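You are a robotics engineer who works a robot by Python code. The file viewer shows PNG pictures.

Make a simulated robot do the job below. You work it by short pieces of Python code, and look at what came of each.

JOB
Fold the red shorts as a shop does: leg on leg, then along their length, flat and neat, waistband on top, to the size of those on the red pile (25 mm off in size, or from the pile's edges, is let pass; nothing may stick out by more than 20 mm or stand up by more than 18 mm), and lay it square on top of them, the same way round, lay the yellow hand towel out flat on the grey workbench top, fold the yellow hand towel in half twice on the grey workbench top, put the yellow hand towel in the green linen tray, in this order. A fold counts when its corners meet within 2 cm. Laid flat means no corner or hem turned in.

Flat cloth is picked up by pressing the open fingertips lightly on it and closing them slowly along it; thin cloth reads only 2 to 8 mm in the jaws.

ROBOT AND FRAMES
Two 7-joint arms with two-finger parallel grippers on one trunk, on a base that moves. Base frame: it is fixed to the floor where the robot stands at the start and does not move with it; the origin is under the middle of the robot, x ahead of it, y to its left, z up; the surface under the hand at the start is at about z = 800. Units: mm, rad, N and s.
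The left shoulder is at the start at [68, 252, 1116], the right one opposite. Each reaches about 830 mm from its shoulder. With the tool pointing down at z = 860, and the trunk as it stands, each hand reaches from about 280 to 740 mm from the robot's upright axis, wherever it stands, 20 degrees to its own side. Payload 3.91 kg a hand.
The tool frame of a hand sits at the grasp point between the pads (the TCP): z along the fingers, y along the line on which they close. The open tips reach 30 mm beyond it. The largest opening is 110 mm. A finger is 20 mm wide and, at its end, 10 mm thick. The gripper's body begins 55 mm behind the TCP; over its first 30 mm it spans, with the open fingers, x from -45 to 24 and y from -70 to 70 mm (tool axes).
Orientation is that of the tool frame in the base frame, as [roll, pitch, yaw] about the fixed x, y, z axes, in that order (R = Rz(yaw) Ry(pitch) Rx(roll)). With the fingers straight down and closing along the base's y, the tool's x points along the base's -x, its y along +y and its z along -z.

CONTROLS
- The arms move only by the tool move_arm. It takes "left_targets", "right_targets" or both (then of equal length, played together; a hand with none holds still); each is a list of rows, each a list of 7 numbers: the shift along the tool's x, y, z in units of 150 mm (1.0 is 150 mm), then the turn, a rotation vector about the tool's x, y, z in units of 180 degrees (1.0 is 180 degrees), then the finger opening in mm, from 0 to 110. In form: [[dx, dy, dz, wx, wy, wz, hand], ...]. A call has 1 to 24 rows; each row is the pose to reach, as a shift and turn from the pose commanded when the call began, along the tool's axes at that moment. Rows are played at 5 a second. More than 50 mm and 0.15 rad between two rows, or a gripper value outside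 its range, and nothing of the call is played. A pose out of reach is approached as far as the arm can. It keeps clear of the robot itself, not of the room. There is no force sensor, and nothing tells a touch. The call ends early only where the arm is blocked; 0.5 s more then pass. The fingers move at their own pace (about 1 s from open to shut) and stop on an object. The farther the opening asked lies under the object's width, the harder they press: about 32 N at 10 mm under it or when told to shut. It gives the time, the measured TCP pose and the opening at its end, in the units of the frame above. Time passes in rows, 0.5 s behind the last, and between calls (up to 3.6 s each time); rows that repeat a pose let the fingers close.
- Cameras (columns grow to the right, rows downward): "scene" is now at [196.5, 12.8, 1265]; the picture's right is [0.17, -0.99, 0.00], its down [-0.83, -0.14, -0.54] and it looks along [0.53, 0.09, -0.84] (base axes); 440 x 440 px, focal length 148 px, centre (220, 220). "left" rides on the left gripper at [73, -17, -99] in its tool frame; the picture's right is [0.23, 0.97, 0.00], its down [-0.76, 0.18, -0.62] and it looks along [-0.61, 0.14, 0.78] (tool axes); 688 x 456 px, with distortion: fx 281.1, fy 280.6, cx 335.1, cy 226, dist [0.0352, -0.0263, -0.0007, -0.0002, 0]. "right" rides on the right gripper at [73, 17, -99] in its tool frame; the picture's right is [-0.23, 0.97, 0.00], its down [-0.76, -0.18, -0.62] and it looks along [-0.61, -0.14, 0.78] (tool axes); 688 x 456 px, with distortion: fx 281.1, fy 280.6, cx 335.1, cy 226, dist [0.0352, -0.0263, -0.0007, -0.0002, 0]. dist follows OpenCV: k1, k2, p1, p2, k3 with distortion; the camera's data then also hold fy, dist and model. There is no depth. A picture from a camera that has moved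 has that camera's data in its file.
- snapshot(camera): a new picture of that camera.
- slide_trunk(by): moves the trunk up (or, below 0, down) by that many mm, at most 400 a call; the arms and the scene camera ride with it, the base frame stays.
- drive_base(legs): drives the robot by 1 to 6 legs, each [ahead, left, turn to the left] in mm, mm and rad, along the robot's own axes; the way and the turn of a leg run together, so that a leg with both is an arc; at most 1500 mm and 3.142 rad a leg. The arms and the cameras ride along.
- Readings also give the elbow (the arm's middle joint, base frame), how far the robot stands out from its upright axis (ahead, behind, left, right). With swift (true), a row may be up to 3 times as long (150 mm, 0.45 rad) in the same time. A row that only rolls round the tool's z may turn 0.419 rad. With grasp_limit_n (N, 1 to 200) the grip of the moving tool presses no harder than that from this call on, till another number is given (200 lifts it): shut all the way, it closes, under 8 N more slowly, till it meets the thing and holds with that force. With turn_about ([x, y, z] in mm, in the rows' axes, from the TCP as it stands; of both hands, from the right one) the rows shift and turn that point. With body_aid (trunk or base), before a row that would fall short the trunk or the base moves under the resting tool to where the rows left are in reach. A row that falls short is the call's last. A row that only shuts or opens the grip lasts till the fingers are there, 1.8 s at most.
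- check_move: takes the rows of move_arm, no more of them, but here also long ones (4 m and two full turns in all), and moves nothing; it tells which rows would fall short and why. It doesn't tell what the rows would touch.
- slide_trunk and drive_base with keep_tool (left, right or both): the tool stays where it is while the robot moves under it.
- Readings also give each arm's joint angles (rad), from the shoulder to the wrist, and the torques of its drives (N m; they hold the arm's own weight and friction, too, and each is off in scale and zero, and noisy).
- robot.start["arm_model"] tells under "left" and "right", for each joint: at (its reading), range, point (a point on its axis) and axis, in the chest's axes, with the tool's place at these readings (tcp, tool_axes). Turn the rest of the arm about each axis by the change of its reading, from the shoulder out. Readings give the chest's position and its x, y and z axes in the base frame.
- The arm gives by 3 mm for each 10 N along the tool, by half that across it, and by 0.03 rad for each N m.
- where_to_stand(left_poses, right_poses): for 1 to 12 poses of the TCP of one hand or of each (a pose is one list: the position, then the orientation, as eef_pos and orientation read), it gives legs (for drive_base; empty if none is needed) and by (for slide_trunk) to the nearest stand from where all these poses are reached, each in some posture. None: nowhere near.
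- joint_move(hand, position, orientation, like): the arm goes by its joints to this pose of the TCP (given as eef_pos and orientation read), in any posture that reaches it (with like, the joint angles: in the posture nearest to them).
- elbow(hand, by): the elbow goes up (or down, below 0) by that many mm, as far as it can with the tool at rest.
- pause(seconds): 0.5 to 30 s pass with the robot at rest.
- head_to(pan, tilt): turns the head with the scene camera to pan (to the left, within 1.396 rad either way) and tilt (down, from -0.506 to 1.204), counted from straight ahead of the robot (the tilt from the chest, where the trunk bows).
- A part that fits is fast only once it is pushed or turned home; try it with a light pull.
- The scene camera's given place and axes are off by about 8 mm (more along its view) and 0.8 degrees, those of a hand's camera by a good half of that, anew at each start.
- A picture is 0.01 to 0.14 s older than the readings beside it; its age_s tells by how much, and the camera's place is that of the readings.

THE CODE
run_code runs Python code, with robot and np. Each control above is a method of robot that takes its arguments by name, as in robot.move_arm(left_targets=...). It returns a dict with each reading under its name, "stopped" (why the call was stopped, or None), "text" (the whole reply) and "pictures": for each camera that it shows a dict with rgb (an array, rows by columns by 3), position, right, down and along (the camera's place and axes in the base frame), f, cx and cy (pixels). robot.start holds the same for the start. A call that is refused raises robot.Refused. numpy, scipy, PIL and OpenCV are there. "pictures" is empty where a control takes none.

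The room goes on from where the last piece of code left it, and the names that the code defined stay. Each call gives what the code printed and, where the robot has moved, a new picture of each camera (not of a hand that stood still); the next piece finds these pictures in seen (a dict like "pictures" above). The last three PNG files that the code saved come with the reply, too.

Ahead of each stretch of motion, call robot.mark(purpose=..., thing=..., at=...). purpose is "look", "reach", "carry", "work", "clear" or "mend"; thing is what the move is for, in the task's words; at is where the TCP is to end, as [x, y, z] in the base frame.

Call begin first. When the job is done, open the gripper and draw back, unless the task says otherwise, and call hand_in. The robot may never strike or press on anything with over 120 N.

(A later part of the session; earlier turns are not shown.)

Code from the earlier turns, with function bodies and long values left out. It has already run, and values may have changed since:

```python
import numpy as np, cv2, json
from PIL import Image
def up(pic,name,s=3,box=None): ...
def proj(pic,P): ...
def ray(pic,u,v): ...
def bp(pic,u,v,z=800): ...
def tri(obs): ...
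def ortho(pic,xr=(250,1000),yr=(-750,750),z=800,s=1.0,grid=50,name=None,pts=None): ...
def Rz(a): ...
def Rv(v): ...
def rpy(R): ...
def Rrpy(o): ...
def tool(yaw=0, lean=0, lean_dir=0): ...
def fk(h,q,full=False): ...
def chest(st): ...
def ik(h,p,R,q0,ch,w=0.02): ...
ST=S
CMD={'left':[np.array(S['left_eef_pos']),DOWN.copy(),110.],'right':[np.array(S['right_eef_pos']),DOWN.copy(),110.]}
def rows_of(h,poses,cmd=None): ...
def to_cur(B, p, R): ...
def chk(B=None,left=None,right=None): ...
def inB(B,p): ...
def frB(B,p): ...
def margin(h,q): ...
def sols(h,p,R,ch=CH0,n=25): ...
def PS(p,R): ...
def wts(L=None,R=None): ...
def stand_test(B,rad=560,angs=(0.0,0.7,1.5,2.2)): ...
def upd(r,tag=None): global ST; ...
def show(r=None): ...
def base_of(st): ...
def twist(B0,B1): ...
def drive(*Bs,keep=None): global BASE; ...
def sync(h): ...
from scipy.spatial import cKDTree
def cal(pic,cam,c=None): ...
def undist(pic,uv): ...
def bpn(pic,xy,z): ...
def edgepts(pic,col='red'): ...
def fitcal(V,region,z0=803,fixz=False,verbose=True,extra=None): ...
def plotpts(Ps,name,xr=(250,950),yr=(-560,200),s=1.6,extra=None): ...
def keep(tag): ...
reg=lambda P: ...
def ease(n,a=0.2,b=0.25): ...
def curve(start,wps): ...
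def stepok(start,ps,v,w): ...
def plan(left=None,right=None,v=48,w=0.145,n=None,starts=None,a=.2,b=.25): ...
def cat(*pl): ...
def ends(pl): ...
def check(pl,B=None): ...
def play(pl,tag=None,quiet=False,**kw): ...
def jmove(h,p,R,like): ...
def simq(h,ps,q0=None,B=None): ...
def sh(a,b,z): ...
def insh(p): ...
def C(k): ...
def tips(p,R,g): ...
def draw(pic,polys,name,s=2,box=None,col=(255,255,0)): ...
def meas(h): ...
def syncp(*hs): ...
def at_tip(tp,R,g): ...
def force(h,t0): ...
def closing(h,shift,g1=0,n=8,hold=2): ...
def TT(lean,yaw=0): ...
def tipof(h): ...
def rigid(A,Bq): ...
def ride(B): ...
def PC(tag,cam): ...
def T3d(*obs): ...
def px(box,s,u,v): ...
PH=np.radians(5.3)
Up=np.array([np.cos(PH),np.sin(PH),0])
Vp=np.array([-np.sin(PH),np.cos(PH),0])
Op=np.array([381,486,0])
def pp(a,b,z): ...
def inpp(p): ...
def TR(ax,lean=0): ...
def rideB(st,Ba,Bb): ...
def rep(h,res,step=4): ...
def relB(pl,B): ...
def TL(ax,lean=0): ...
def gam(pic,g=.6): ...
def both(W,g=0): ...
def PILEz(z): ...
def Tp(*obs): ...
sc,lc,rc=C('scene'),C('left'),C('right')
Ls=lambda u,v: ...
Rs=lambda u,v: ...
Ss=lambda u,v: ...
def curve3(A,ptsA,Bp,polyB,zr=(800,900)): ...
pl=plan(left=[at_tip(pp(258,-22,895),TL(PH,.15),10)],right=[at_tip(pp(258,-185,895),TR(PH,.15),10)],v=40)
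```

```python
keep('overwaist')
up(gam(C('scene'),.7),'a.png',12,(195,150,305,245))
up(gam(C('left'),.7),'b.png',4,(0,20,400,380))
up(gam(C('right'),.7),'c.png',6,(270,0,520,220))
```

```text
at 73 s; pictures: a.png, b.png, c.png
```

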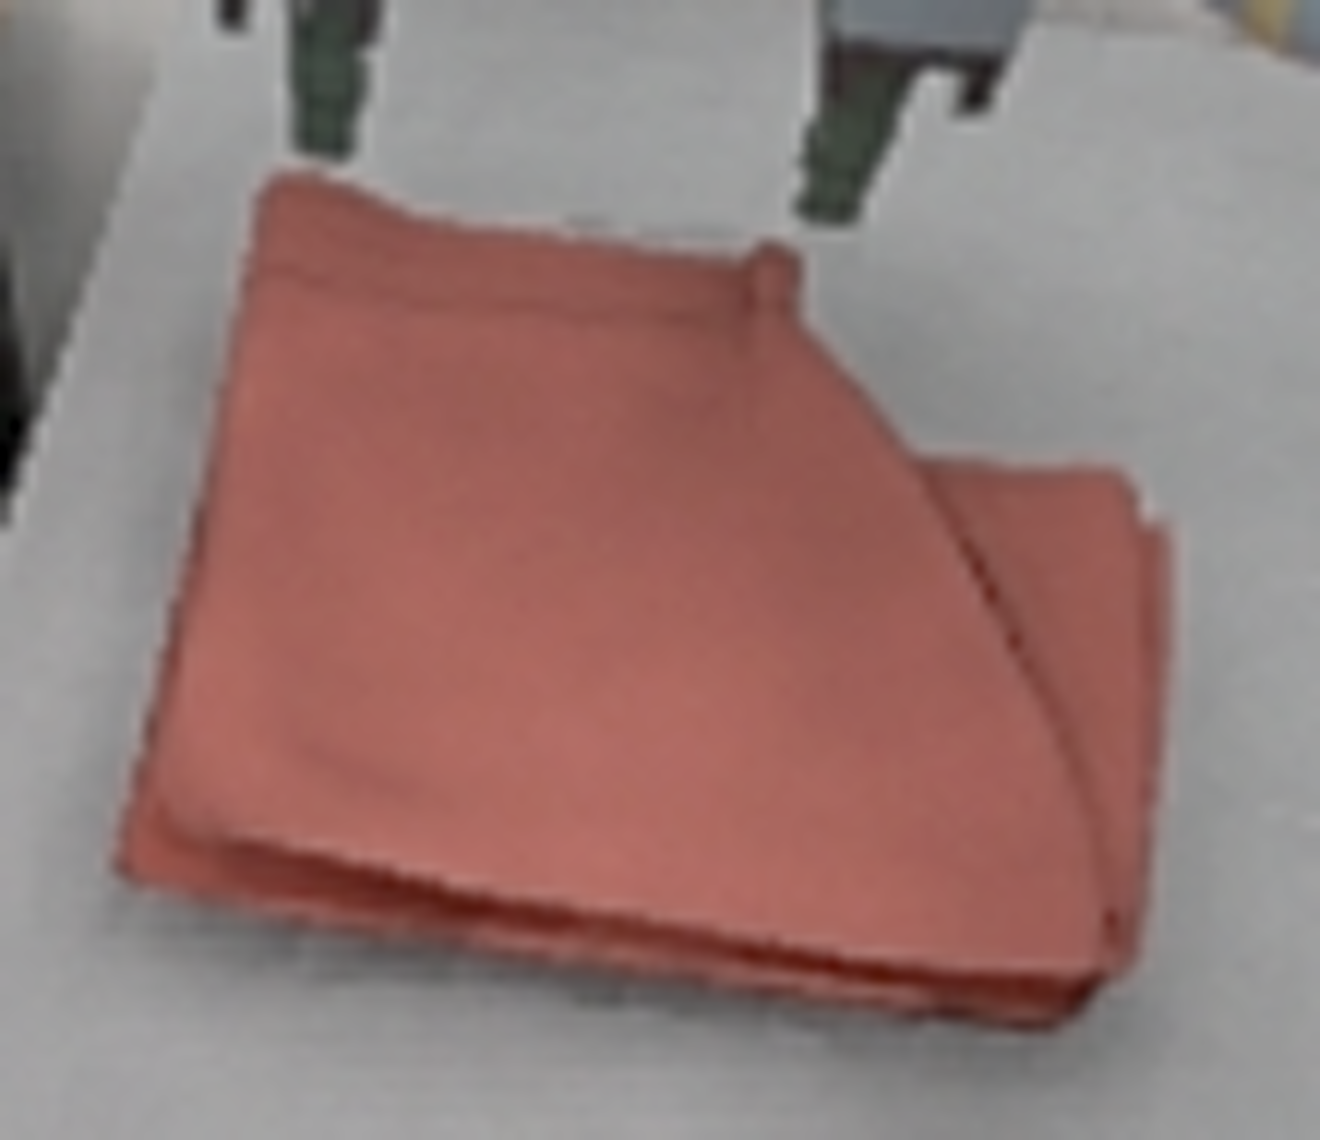

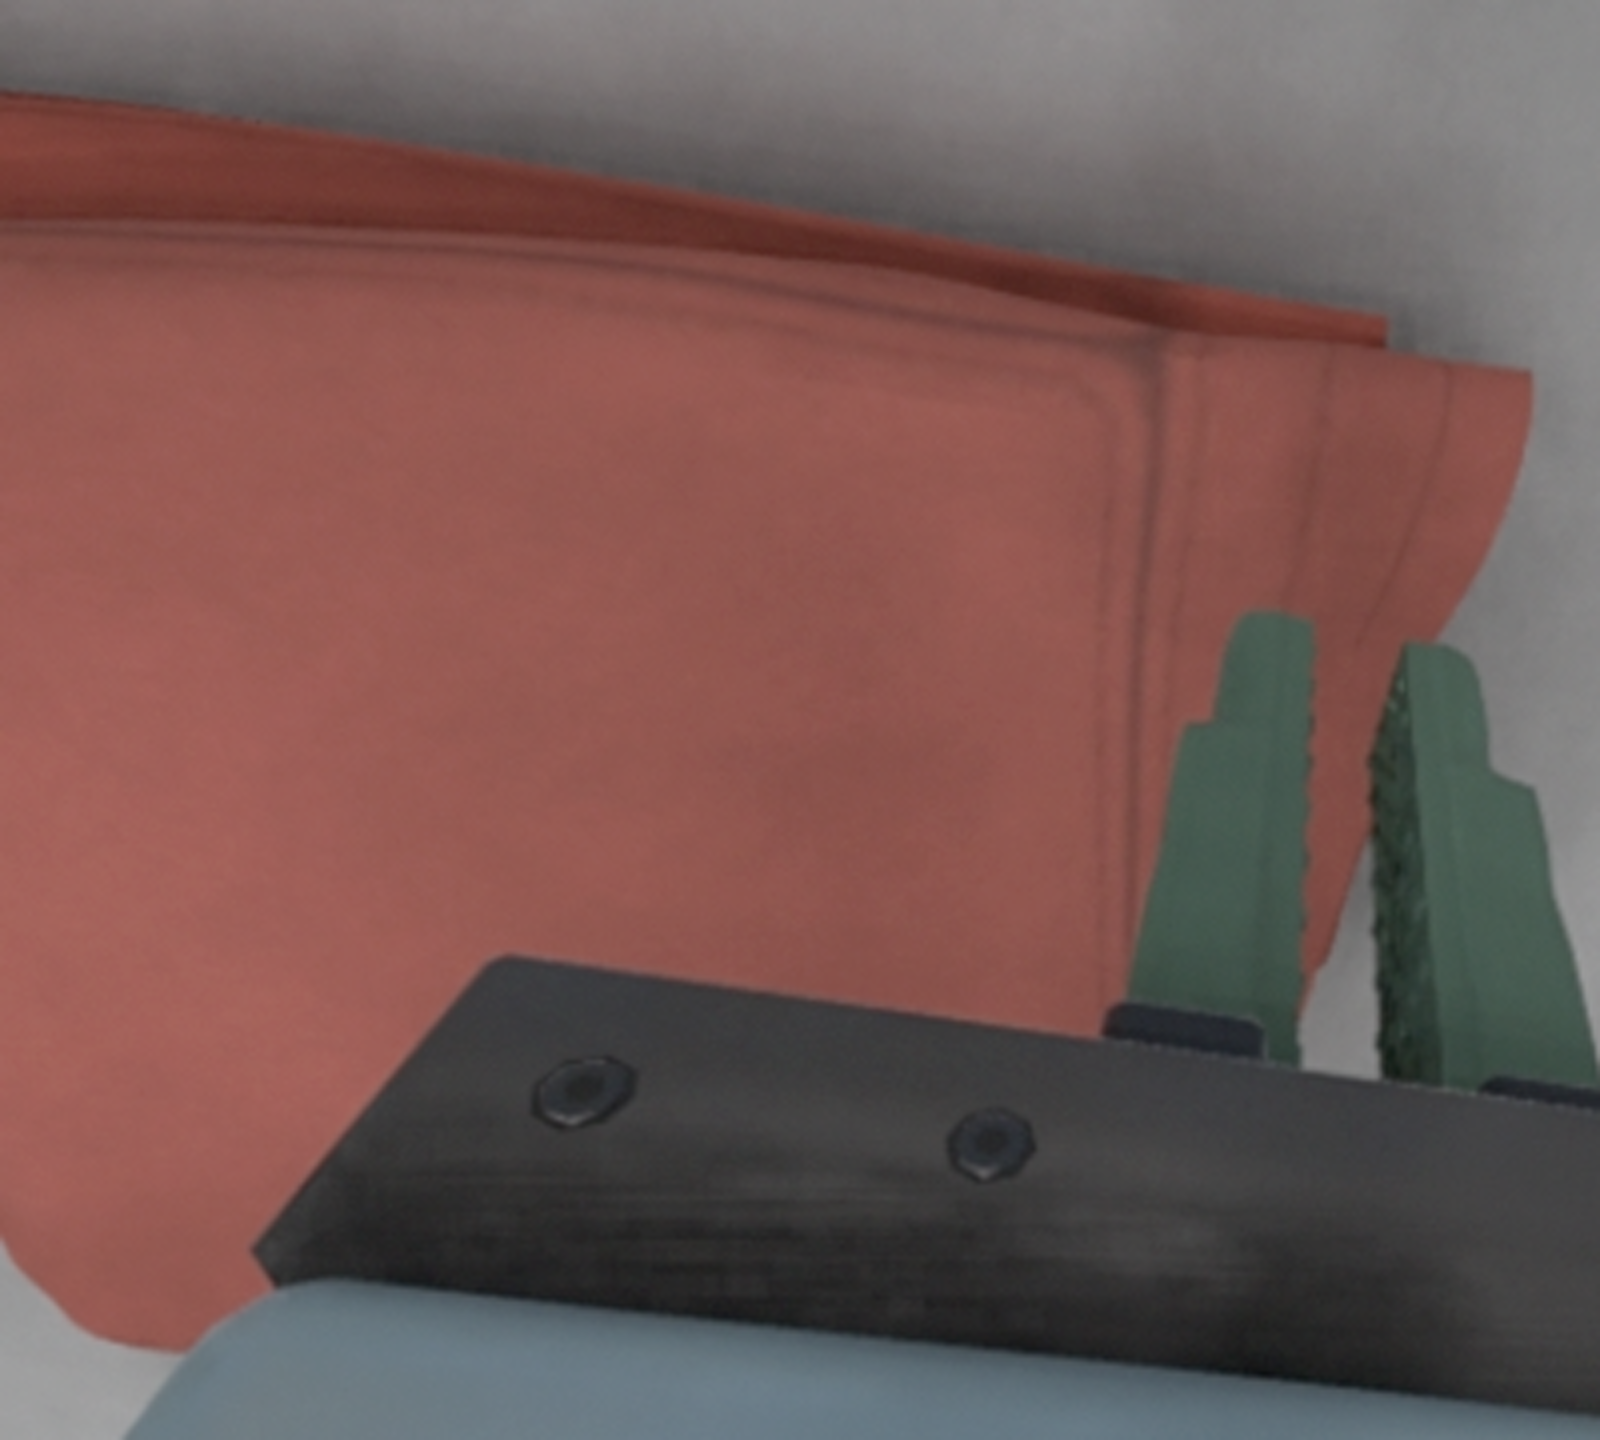

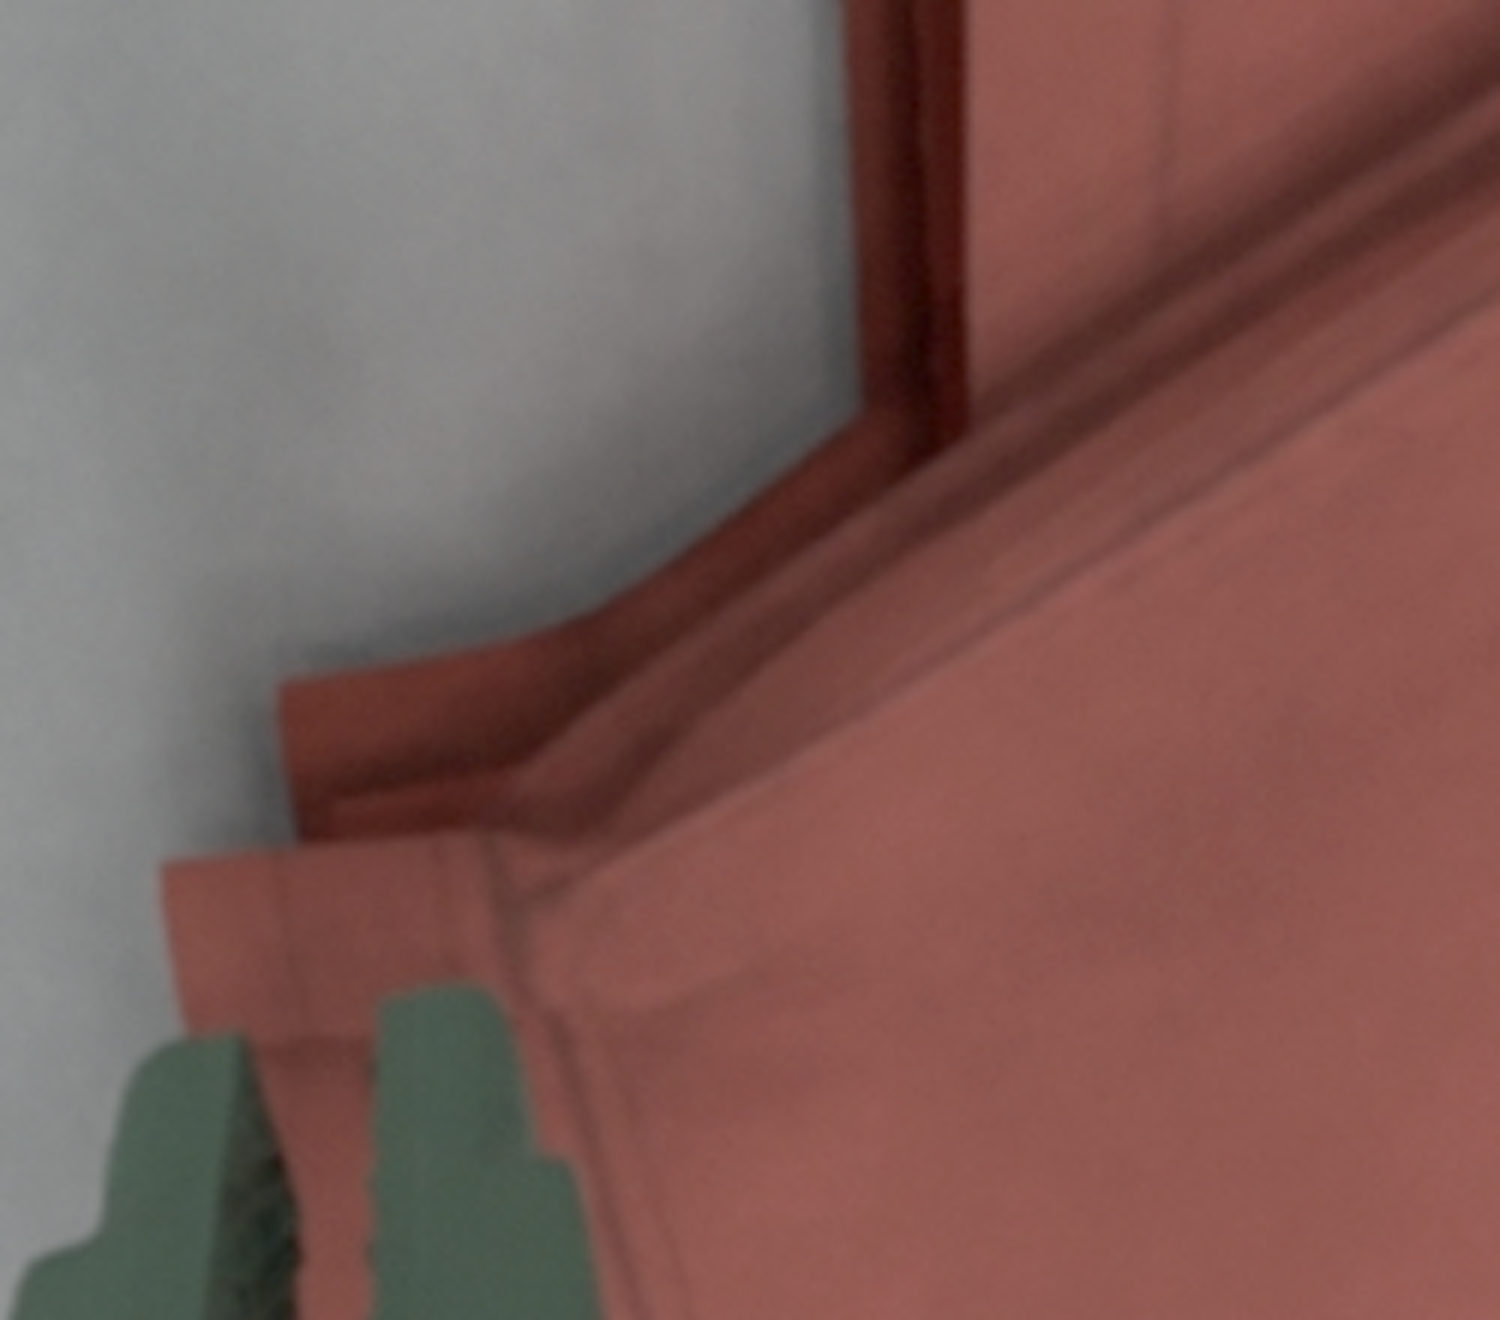

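```python
sc2,lc2,rc2=C('scene'),C('left'),C('right')
L2=lambda u,v:px((0,20),4,u,v);R2=lambda u,v:px((270,0),6,u,v);S2=lambda u,v:px((195,150),12,u,v)
print('pile far-left');Tp((lc2,*L2(1386,317)),(lc,*Ls(1285,298)))
print('pile waist corner lower');Tp((rc2,*R2(280,685)),(rc,*Rs(170,748)))
print('pile waist corner upper');Tp((rc2,*R2(335,803)),(rc,*Rs(165,840)))
print('bulb outer far');Tp((rc2,*R2(160,866)),(rc,*Rs(65,850)))
print('bulb top far');Tp((rc2,*R2(185,1030)),(rc,*Rs(85,925)))
print('seam x side seam');Tp((rc2,*R2(517,912)),(rc,*Rs(205,900)))
print('seam x centre seam');Tp((lc2,*L2(1155,350)),(lc,*Ls(1222,308)))
print('loop far edge');curve3(lc2,[L2(*p) for p in[(1532,375),(1528,440),(1505,520),(1470,595),(1440,638)]],lc,[Ls(*p) for p in[(1415,335),(1426,355),(1420,390),(1390,440),(1340,490),(1250,560),(1200,630),(1150,705)]])
print('same with scene');curve3(lc2,[L2(*p) for p in[(1532,375),(1528,440),(1505,520),(1470,595),(1440,638)]],sc2,[S2(*p) for p in[(258,205),(275,178),(305,170),(350,185),(410,212),(500,225)]])
print('waist seam');curve3(lc2,[L2(*p) for p in[(1158,400),(1152,500),(1143,650),(1135,800),(1133,950)]],lc,[Ls(*p) for p in[(1225,320),(1228,360),(1190,420),(1130,490),(1070,585),(1000,720),(930,860),(905,915)]])
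print('centre seam');curve3(lc2,[L2(*p) for p in[(0,232),(300,243),(600,272),(800,298),(1000,333)]],sc2,[S2(*p) for p in[(160,800),(178,680),(205,540),(232,370),(250,270)]])
print('side seam');curve3(rc2,[R2(*p) for p in[(700,820),(900,695),(1100,555),(1300,425),(1490,295)]],rc,[Rs(*p) for p in[(210,890),(400,725),(600,575),(800,440),(1000,345)]])
print('near fold by left2');curve3(lc2,[L2(*p) for p in[(5,1240),(40,1290),(80,1335),(170,1352)]],sc2,[S2(*p) for p in[(600,905),(900,960),(1100,975),(1095,860),(1060,730),(1010,630)]])
```

```text
pile far-left
pile coords [266.7  10.8] z 823.0 [[0.0, 0.7], [0.1, -0.5]]
pile waist corner lower
pile coords [ 277.9 -195. ] z 806.7 [[-0.2, -0.4], [0.2, 0.2]]
pile waist corner upper
pile coords [ 267.5 -186.8] z 833.6 [[1.0, 2.6], [-0.8, -1.4]]
bulb outer far
pile coords [ 287.2 -189. ] z 842.1 [[-0.4, -1.0], [0.3, 0.5]]
bulb top far
pile coords [ 287.6 -172.5] z 849.6 [[-0.4, -1.1], [0.3, 0.6]]
seam x side seam
pile coords [ 246.4 -180.4] z 852.9 [[0.4, 1.2], [-0.3, -0.7]]
seam x centre seam
pile coords [227.8   6.8] z 847.7 [[-0.0, -0.1], [-0.0, 0.0]]
loop far edge
   [288.  11.] z 841.5 res 0.8
   [287.   4.] z 851.0 res 0.2
   [286.  -8.] z 854.0 res 0.1
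   [286. -24.] z 850.0 res 0.1
   [285. -36.] z 845.5 res 0.2
same with scene
   [291.   9.] z 834.0 res 0.1
   [288.   3.] z 847.0 res 0.0
   [286.  -8.] z 855.0 res 0.0
   [285. -23.] z 853.0 res 0.0
   [282. -32.] z 851.5 res 0.0
waist seam
   [229.   2.] z 853.0 res 0.1
   [229. -13.] z 854.5 res 0.1
   [231. -44.] z 847.5 res 0.1
   [233. -78.] z 847.0 res 0.1
   [ 237. -120.] z 847.0 res 0.0
centre seam
   [80. -6.] z 839.0 res 0.0
   [114.  -3.] z 835.0 res 0.0
   [151.  -1.] z 834.0 res 0.0
   [177.   1.] z 835.0 res 0.0
   [205.   2.] z 838.5 res 0.0
side seam
   [ 226. -191.] z 861.5 res 0.2
   [ 208. -201.] z 864.0 res 0.1
   [ 192. -209.] z 863.0 res 0.1
   [ 178. -216.] z 864.5 res 0.1
   [ 166. -222.] z 863.0 res 0.0
near fold by left2
   [  -3. -229.] z 849.5 res 0.1
   [  -3. -248.] z 851.0 res 0.0
   [  -2. -267.] z 852.0 res 0.1
   [  20. -268.] z 856.0 res 0.1
at 73 s; pictures: none, as the robot has not moved
```

```python
syncp()
ye=np.radians(26)
RR=tool(PH+np.pi/2+ye,.05,PH+np.pi);RL=TL(PH,.12)
p1=plan(left=[at_tip(pp(240,-8,875),RL,24),at_tip(pp(238,-8,838),RL,24)],right=[at_tip(pp(188,-210,885),RR,50),at_tip(pp(186,-211,840),RR,50)],v=16,b=.4)
check(p1)
tq0={h:np.array(ST[h+'_joint torques']) for h in CMD}
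robot.mark(purpose='work',thing='red shorts',at=list(map(float,p1['left'][-1][0])))
play(p1)
for h in CMD: print(h,force(h,tq0[h]).round(1),inpp(tipof(h)).round(1),tipof(h)[2].round(1))
```

```text
rows 12 | every row is in reach
stopped: None t 75.9
left [616.5 496.9 870.3] err [ 1.4 -2.8  2.5] [ 0.001  0.005 -0.003] gap 23.8 q [ 1.92  0.12 -1.44  0.8   1.31 -1.46 -0.9 ] el [323.3, 635.9, 1069.9]
right [580.8 296.3 871.7] err [-3.4  3.4  1.7] [0.004 0.001 0.001] gap 49.6 q [ 1.87  0.27 -1.39  1.13  1.31 -1.57 -1.19] el [368.1, 64.6, 1059.4]
base [-5.25250e+01  3.39658e+02  8.90000e-02] [-50.1, 341.4, 0.088] chest [-2.3, 343.8, 1125.7]
left [-2.8 -0.9  6.4] [238.9 -10.9] 840.5
right [ 0.7 -0.2  4.3] [ 182.9 -207.2] 841.7
at 76 s; pictures: scene, right, left
```

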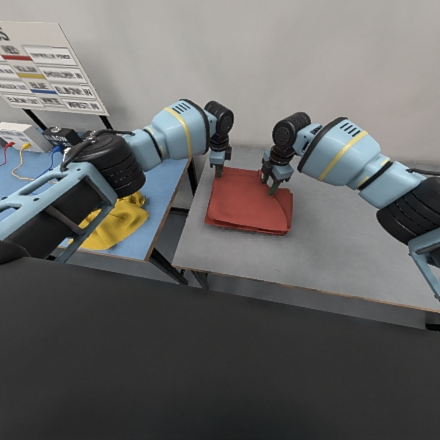

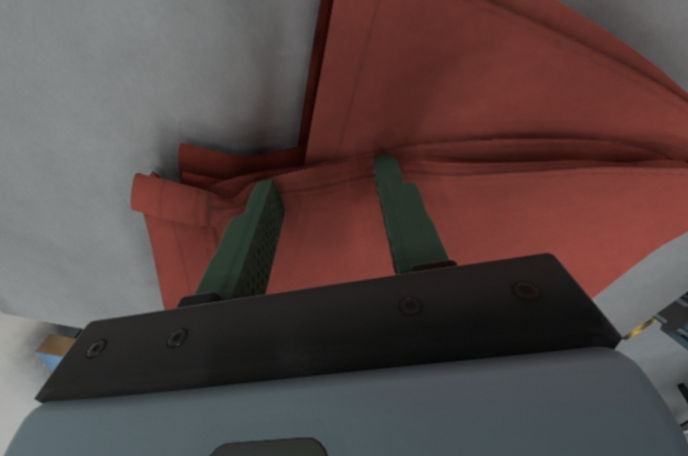

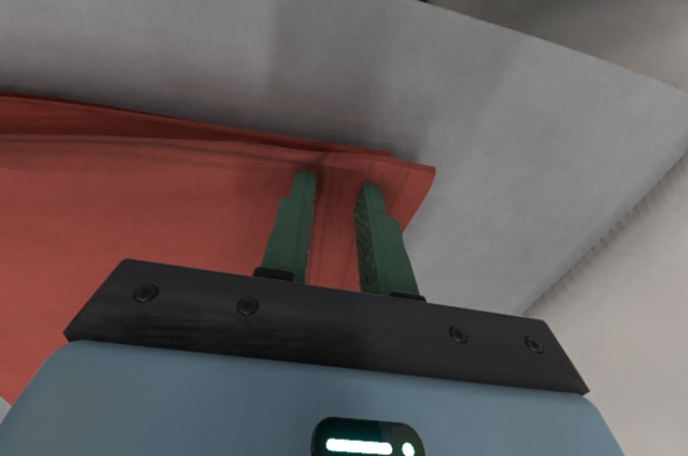

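```python
keep('press1')
pl=plan(left=[at_tip(pp(232,-10,880),RL,24),at_tip(pp(140,-40,905),TL(PH,.05),14),at_tip(pp(34,-62,890),TL(PH),10)],
        right=[at_tip(pp(182,-211,882),RR,50),at_tip(pp(110,-220,905),tool(PH+np.pi/2+.2),25),at_tip(pp(34,-225,890),TR(PH),10)],v=36)
check(pl)
robot.mark(purpose='reach',thing='red shorts',at=list(map(float,pl['left'][-1][0])))
play(pl);
```

```text
rows 11 | every row is in reach
stopped: None t 78.5
left [420.2 426.4 919.8] err [-0.4 -1.  -0.2] [ 0.003 -0.    -0.001] gap 11.0 q [ 1.9   0.35 -1.4   1.74  1.44 -1.71 -0.2 ] el [304.3, 711.7, 1071.1]
right [433.  265.3 922.2] err [-2.6  0.2  2.2] [ 0.001  0.003 -0.003] gap 10.9 q [ 1.84  0.54 -1.31  1.86  1.43 -1.75 -0.29] el [347.5, -25.4, 1060.4]
base [-5.25250e+01  3.39658e+02  8.90000e-02] [-50.1, 341.4, 0.088] chest [-2.7, 342.5, 1129.4]
at 78 s; pictures: scene, right, left
```

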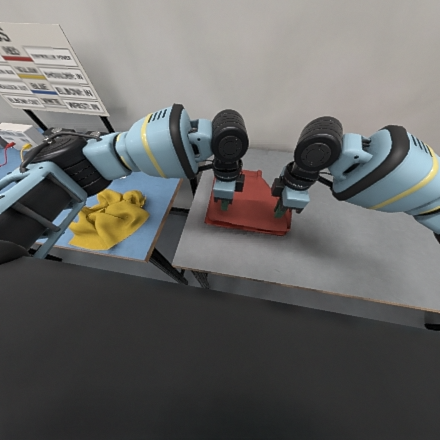

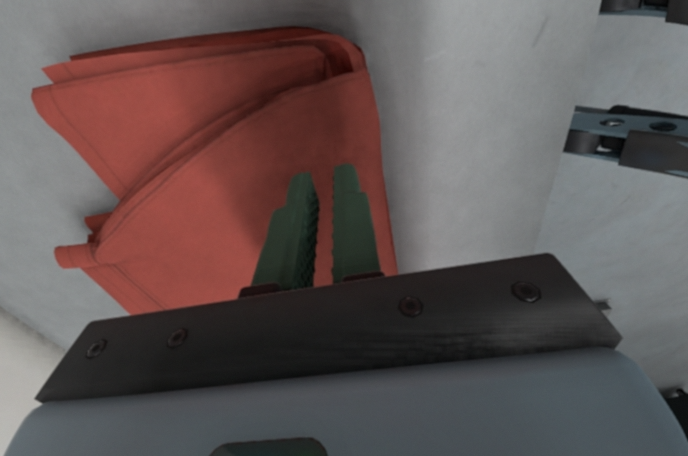

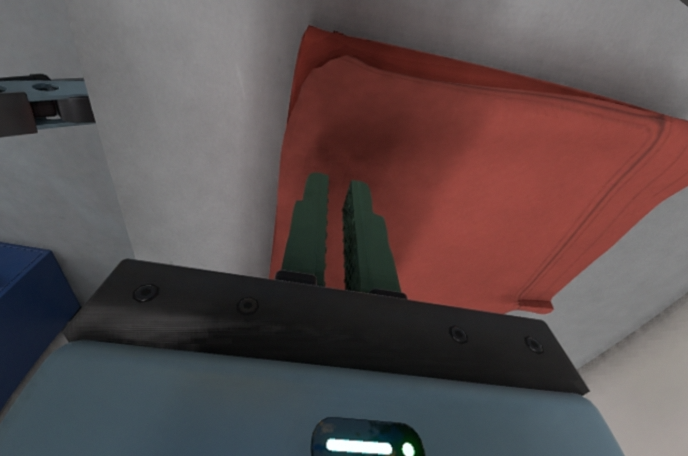

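```python
keep('overfold')
def orthoP(pic,ar=(-40,310),br=(-330,40),z=850,s=2.2,g=.7,grid=20):
    As=np.arange(ar[1],ar[0],-1/s);Bs=np.arange(br[1],br[0],-1/s);A,Bm=np.meshgrid(As,Bs,indexing='ij')
    P=Op+A[...,None]*Up+Bm[...,None]*Vp+[0,0,z];uv=proj(pic,P).astype(np.float32)
    im=cv2.remap(np.ascontiguousarray(gam(pic,g)['rgb']),uv[...,0],uv[...,1],cv2.INTER_CUBIC);ov=im.copy()
    for a in range(int(np.ceil(ar[0]/grid)*grid),ar[1],grid):
        r=int(round((ar[1]-a)*s));cv2.line(ov,(0,r),(9999,r),(255,255,255));cv2.putText(im,str(a),(2,r+4),0,.4,(0,255,255));cv2.putText(ov,str(a),(2,r+4),0,.4,(0,255,255))
    for b in range(int(np.ceil(br[0]/grid)*grid),br[1],grid):
        c=int(round((br[1]-b)*s));cv2.line(ov,(c,0),(c,9999),(255,255,255));cv2.putText(im,str(b),(c-14,12),0,.35,(0,255,255));cv2.putText(ov,str(b),(c-14,12),0,.35,(0,255,255))
    return cv2.addWeighted(ov,.15,im,.85,0)
def sv(name,*ims): Image.fromarray(np.hstack(ims)).save(name)
sv('a.png',orthoP(PC('placed','right')),orthoP(C('right')))
sv('b.png',orthoP(PC('placed','left')),orthoP(C('left')))
sv('c.png',orthoP(PC('overwaist','scene')),orthoP(C('scene')))
```

```text
at 78 s; pictures: a.png, b.png, c.png
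```

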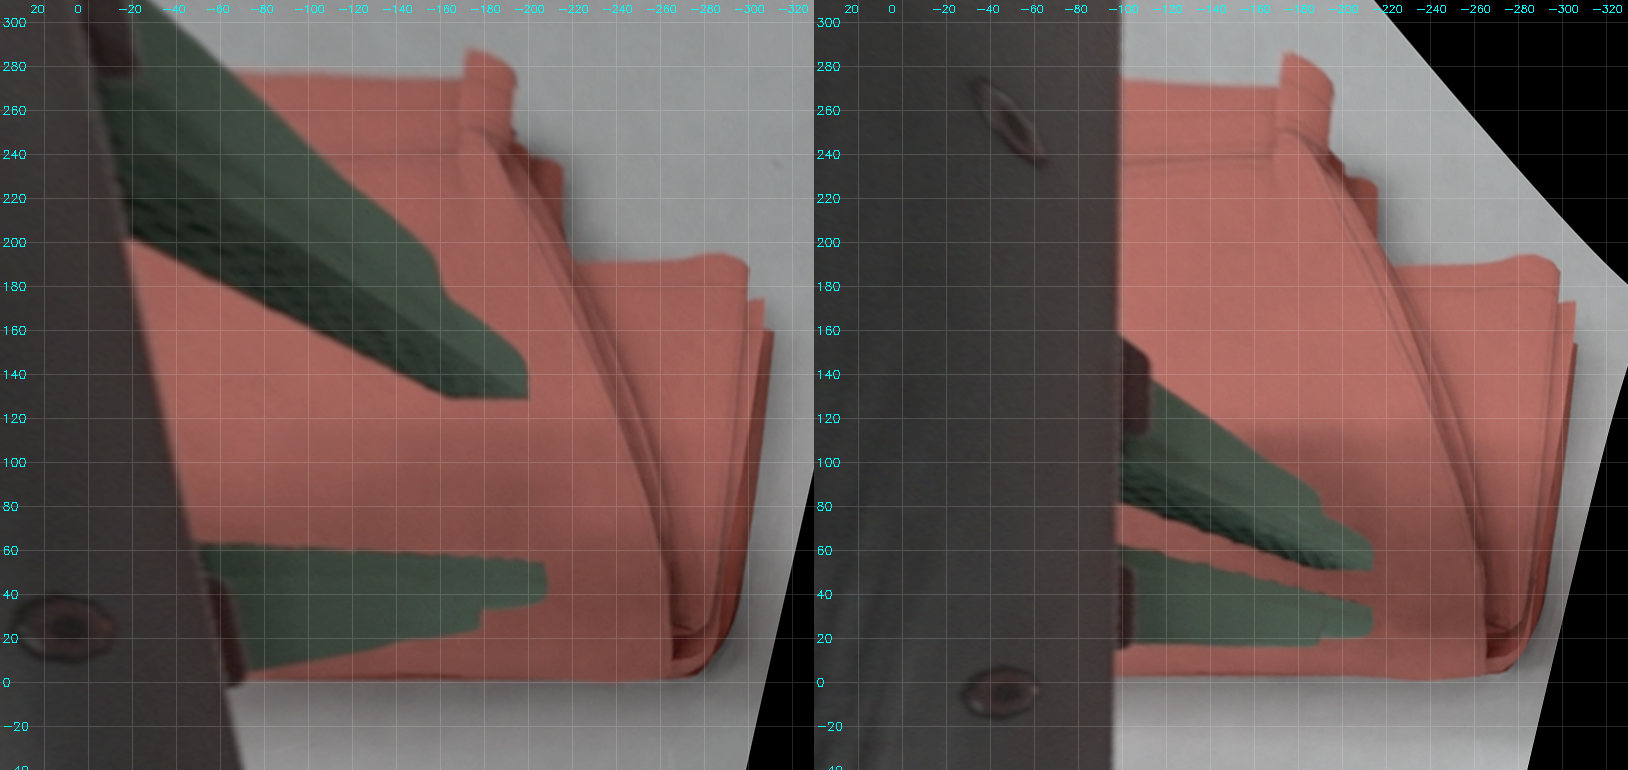

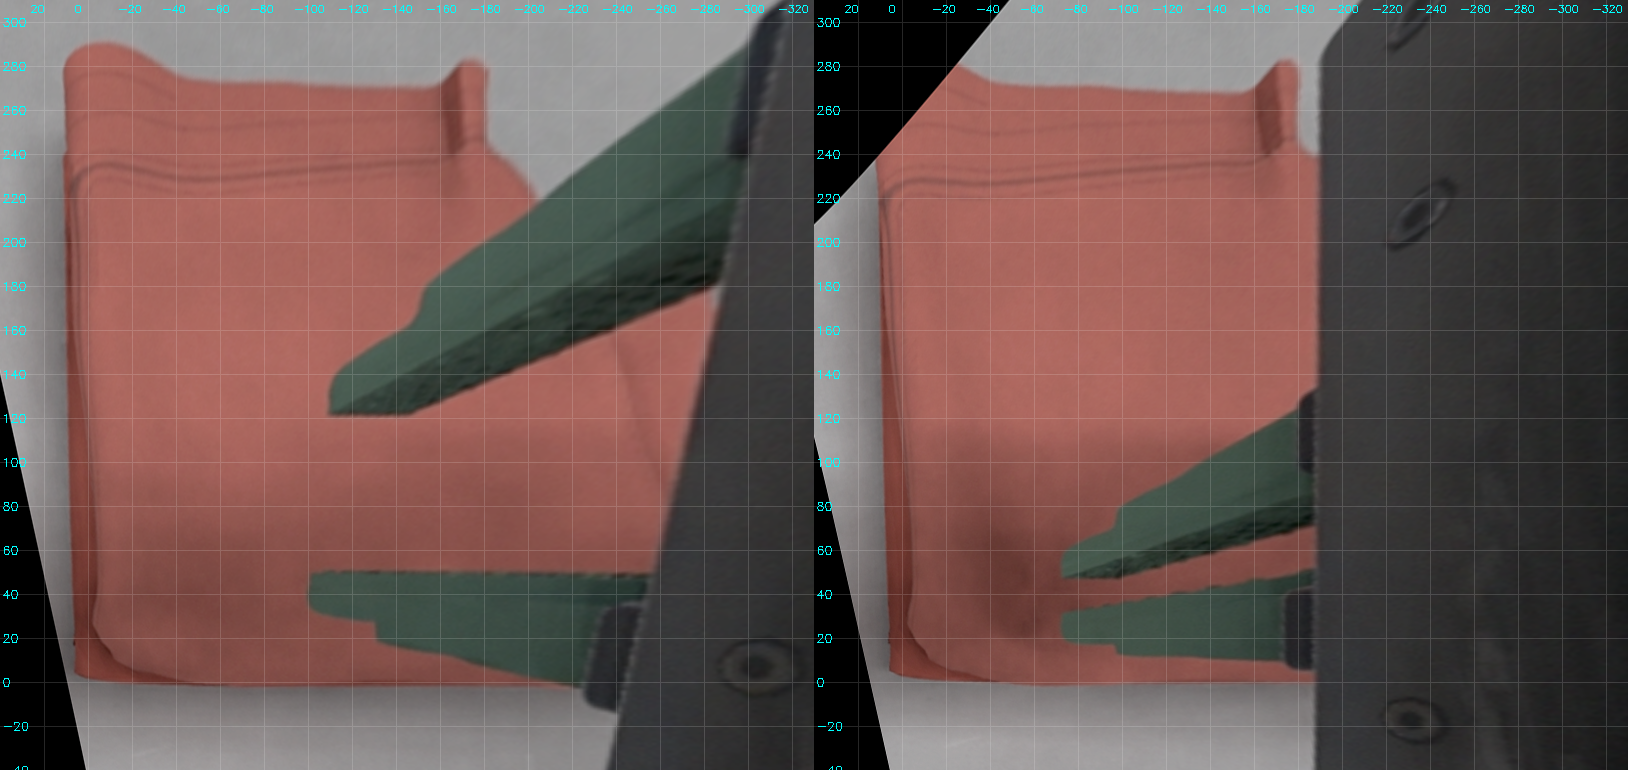

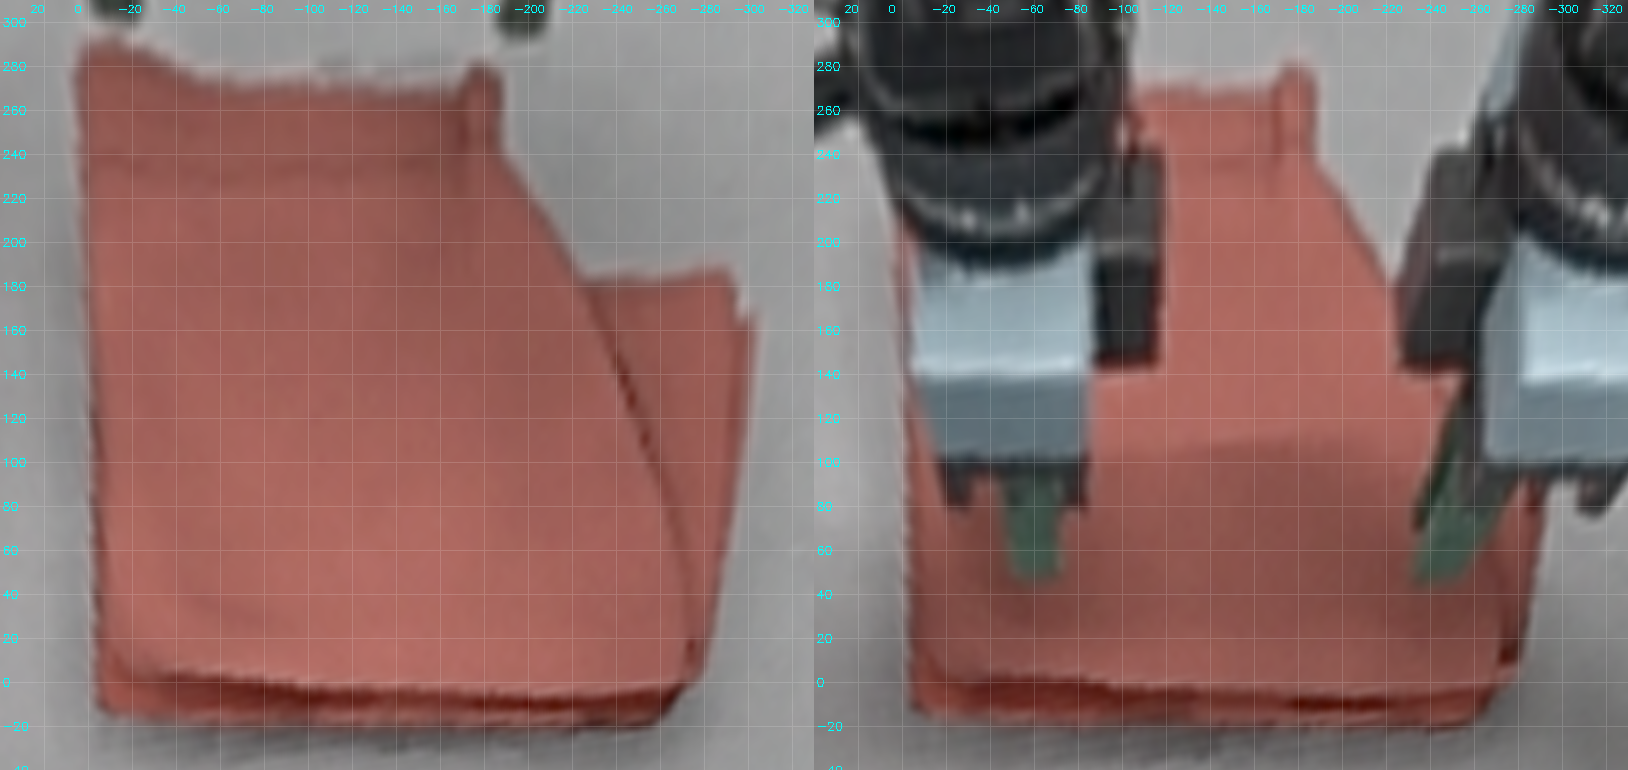

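```python
syncp()
def two(a,z,g=10,bl=-62,br=-225): return dict(left=[at_tip(pp(a,bl,z),TL(PH),g)],right=[at_tip(pp(a,br,z),TR(PH),g)])
p1=plan(**two(38,843),v=14,b=.5)
p2=plan(**two(17,843),v=6,starts=ends(p1))
tq0={h:np.array(ST[h+'_joint torques']) for h in CMD}
robot.mark(purpose='work',thing='red shorts',at=list(map(float,p2['left'][-1][0])))
play(cat(p1,p2))
for h in CMD: print(h,force(h,tq0[h]).round(1),inpp(tipof(h)).round(1),tipof(h)[2].round(1))
```

```text
stopped: None t 81.2
left [405.5 425.  873.9] err [ 1.8 -0.8  0.9] [ 0.002 -0.    -0.002] gap 11.1 q [ 1.83  0.36 -1.46  1.78  1.36 -1.65 -0.17] el [299.6, 712.1, 1047.8]
right [421.3 263.7 872.4] err [ 2.6  0.2 -0.6] [ 0.003  0.001 -0.003] gap 9.0 q [ 1.77  0.56 -1.38  1.9   1.34 -1.67 -0.27] el [337.2, -35.5, 1036.7]
base [-5.25250e+01  3.39658e+02  8.90000e-02] [-50.1, 341.4, 0.088] chest [-1.4, 344.5, 1126.7]
left [0.7 0.7 1.7] [ 18.8 -62.9] 843.9
right [4.3 2.1 1.7] [  19.6 -225. ] 842.4
at 81 s; pictures: scene, right, left
```

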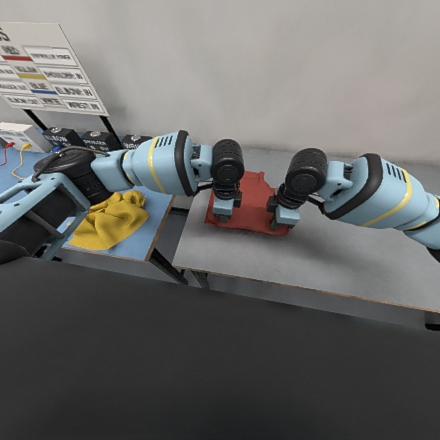

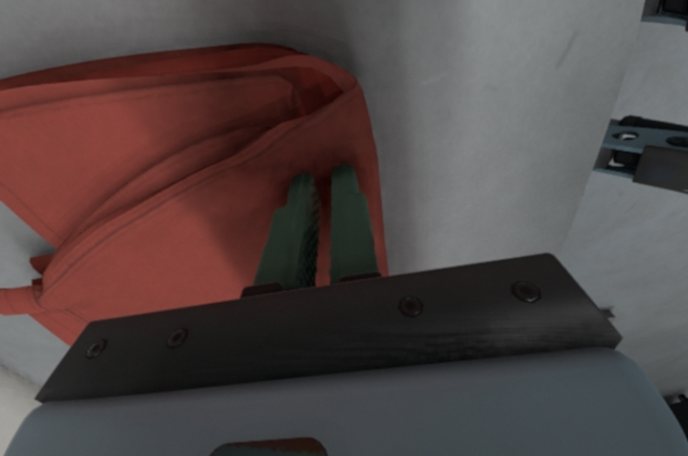

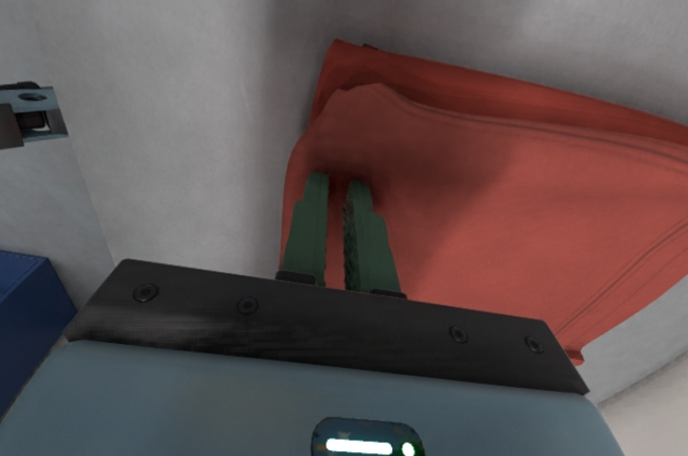

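```python
keep('roll1')
sv('a.png',orthoP(PC('overfold','right'),z=845),orthoP(C('right'),z=845))
sv('b.png',orthoP(PC('overfold','left'),z=845),orthoP(C('left'),z=845))
sv('c.png',orthoP(PC('overfold','scene'),z=845),orthoP(C('scene'),z=845))
```

```text
at 81 s; pictures: a.png, b.png, c.png
```

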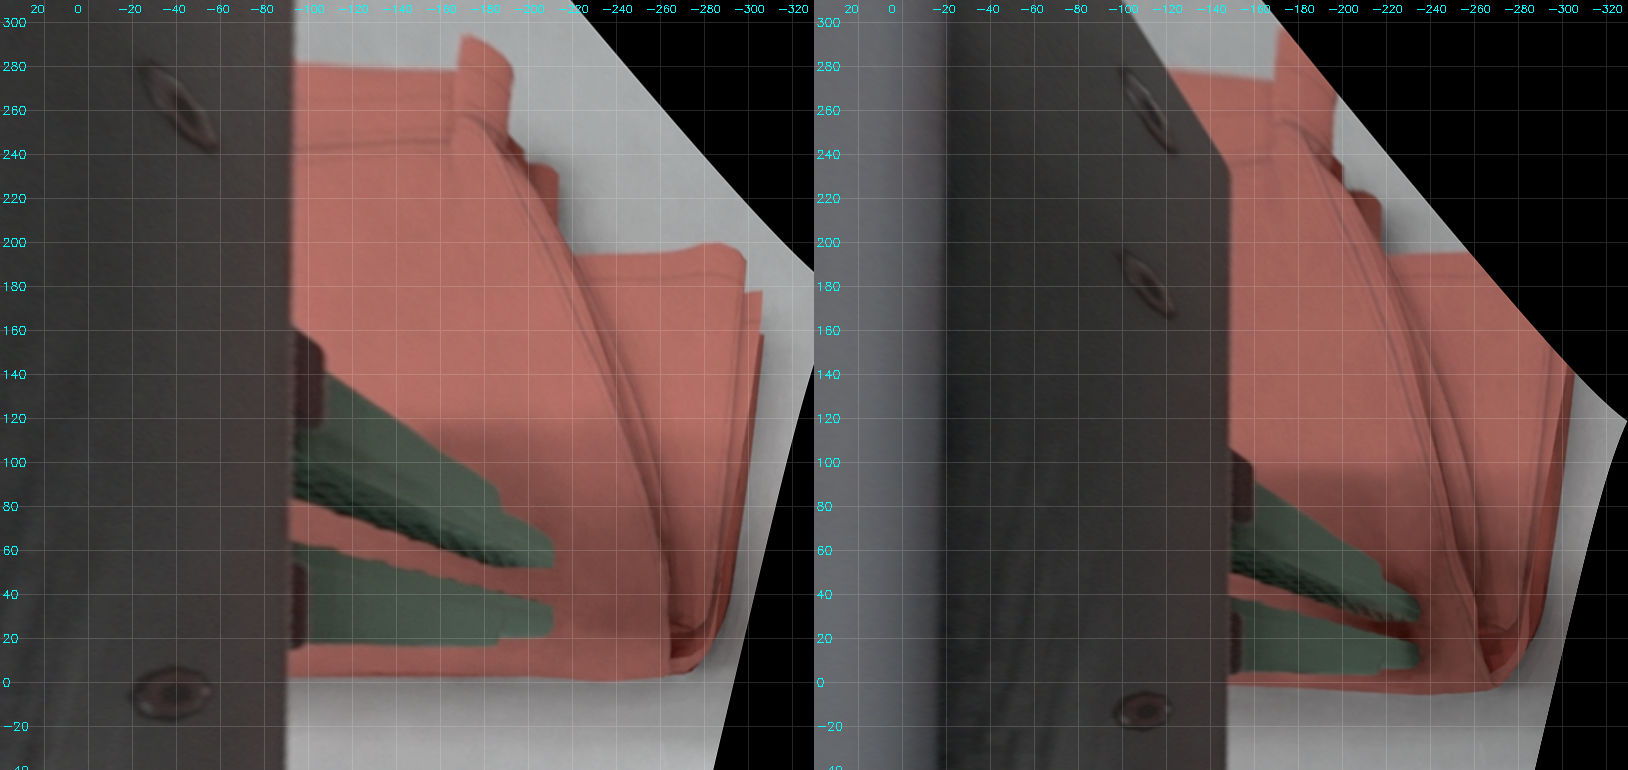

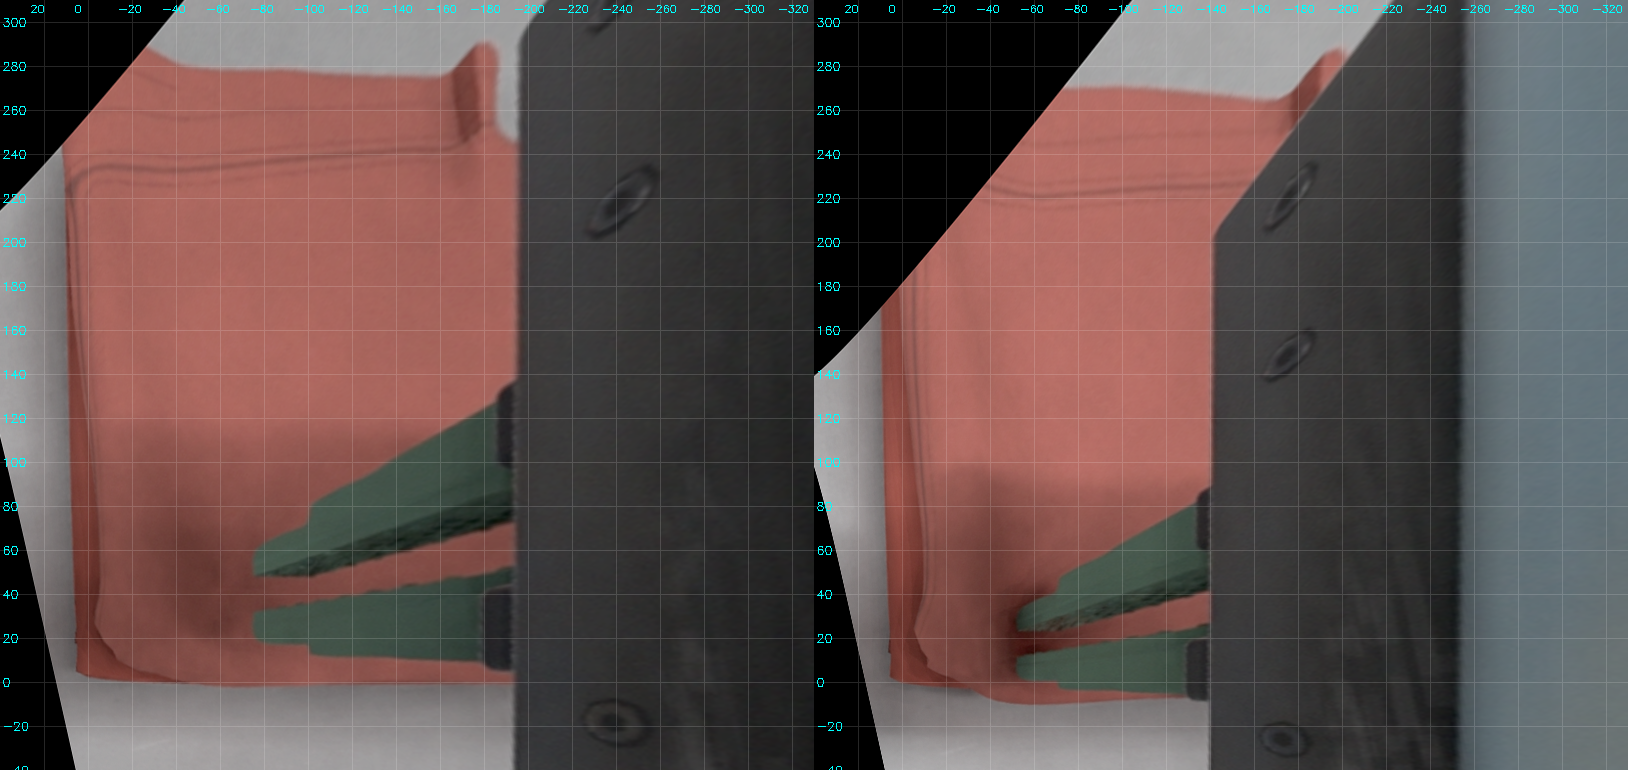

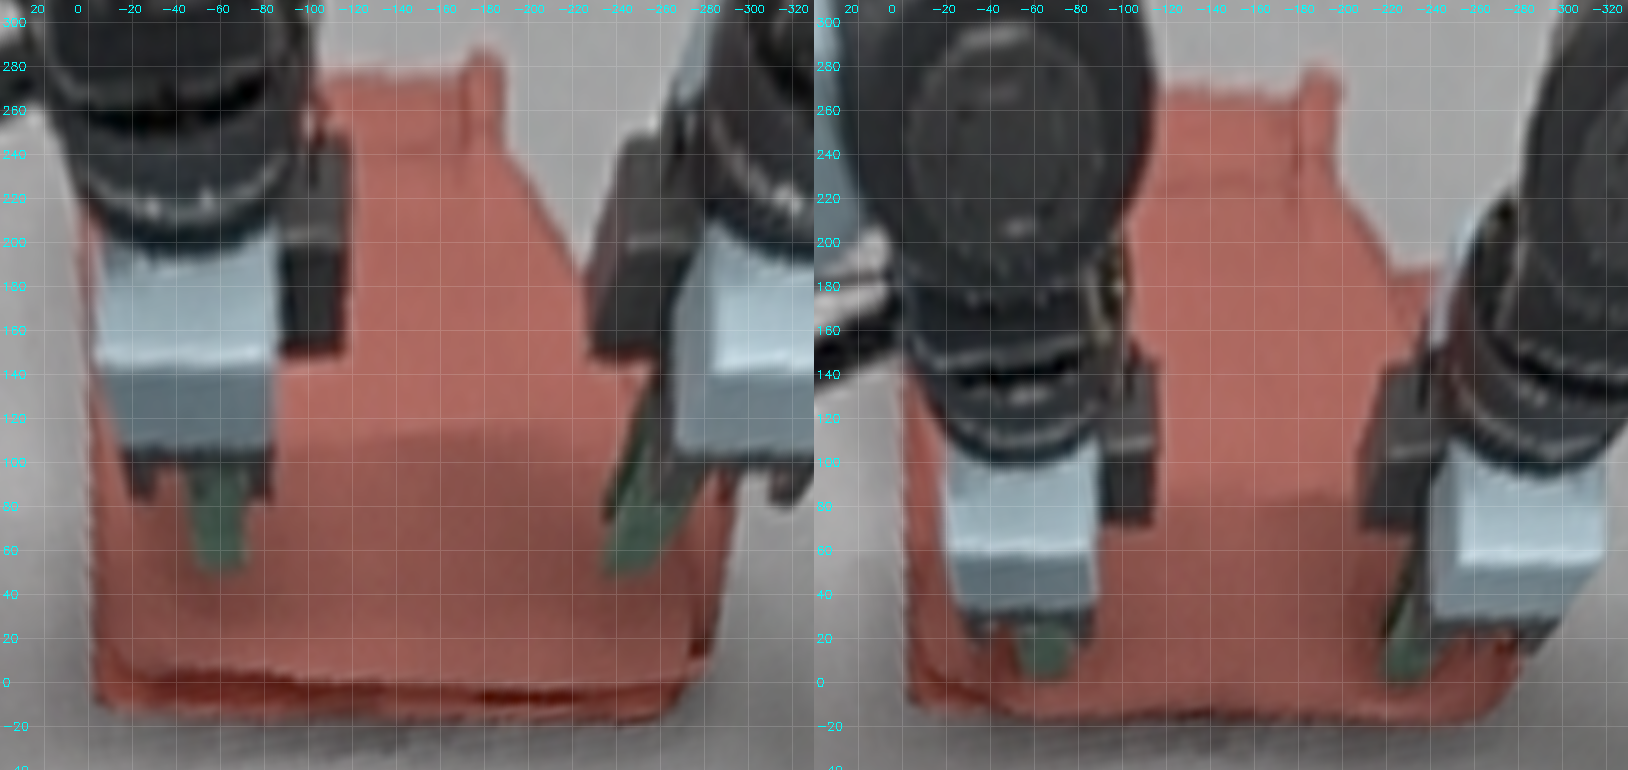

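```python
W=[(17,870),(60,925),(190,945)]
pl=plan(left=[at_tip(pp(a,-55,z),TL(PH),g) for (a,z),g in zip(W,(10,40,90))],right=[at_tip(pp(a,-225,z),TR(PH),g) for (a,z),g in zip(W,(10,40,90))],v=40)
check(pl)
robot.mark(purpose='clear',thing='red shorts',at=list(map(float,pl['left'][-1][0])))
play(pl);
```

```text
rows 8 | every row is in reach
stopped: None t 83.3
left [578.4 447.3 976.9] err [ 3.1 -1.5  1.9] [ 0.003  0.008 -0.002] gap 90.1 q [ 2.06  0.07 -1.37  0.87  1.44 -1.73 -0.78] el [326.5, 617.2, 1122.7]
right [592.1 281.8 976.2] err [1.1 2.3 1.2] [0.006 0.006 0.003] gap 89.7 q [ 2.02  0.24 -1.31  1.02  1.41 -1.76 -0.81] el [373.0, 74.3, 1112.8]
base [-5.25250e+01  3.39658e+02  8.90000e-02] [-50.2, 341.4, 0.088] chest [-1.5, 344.4, 1126.8]
at 83 s; pictures: scene, right, left
```

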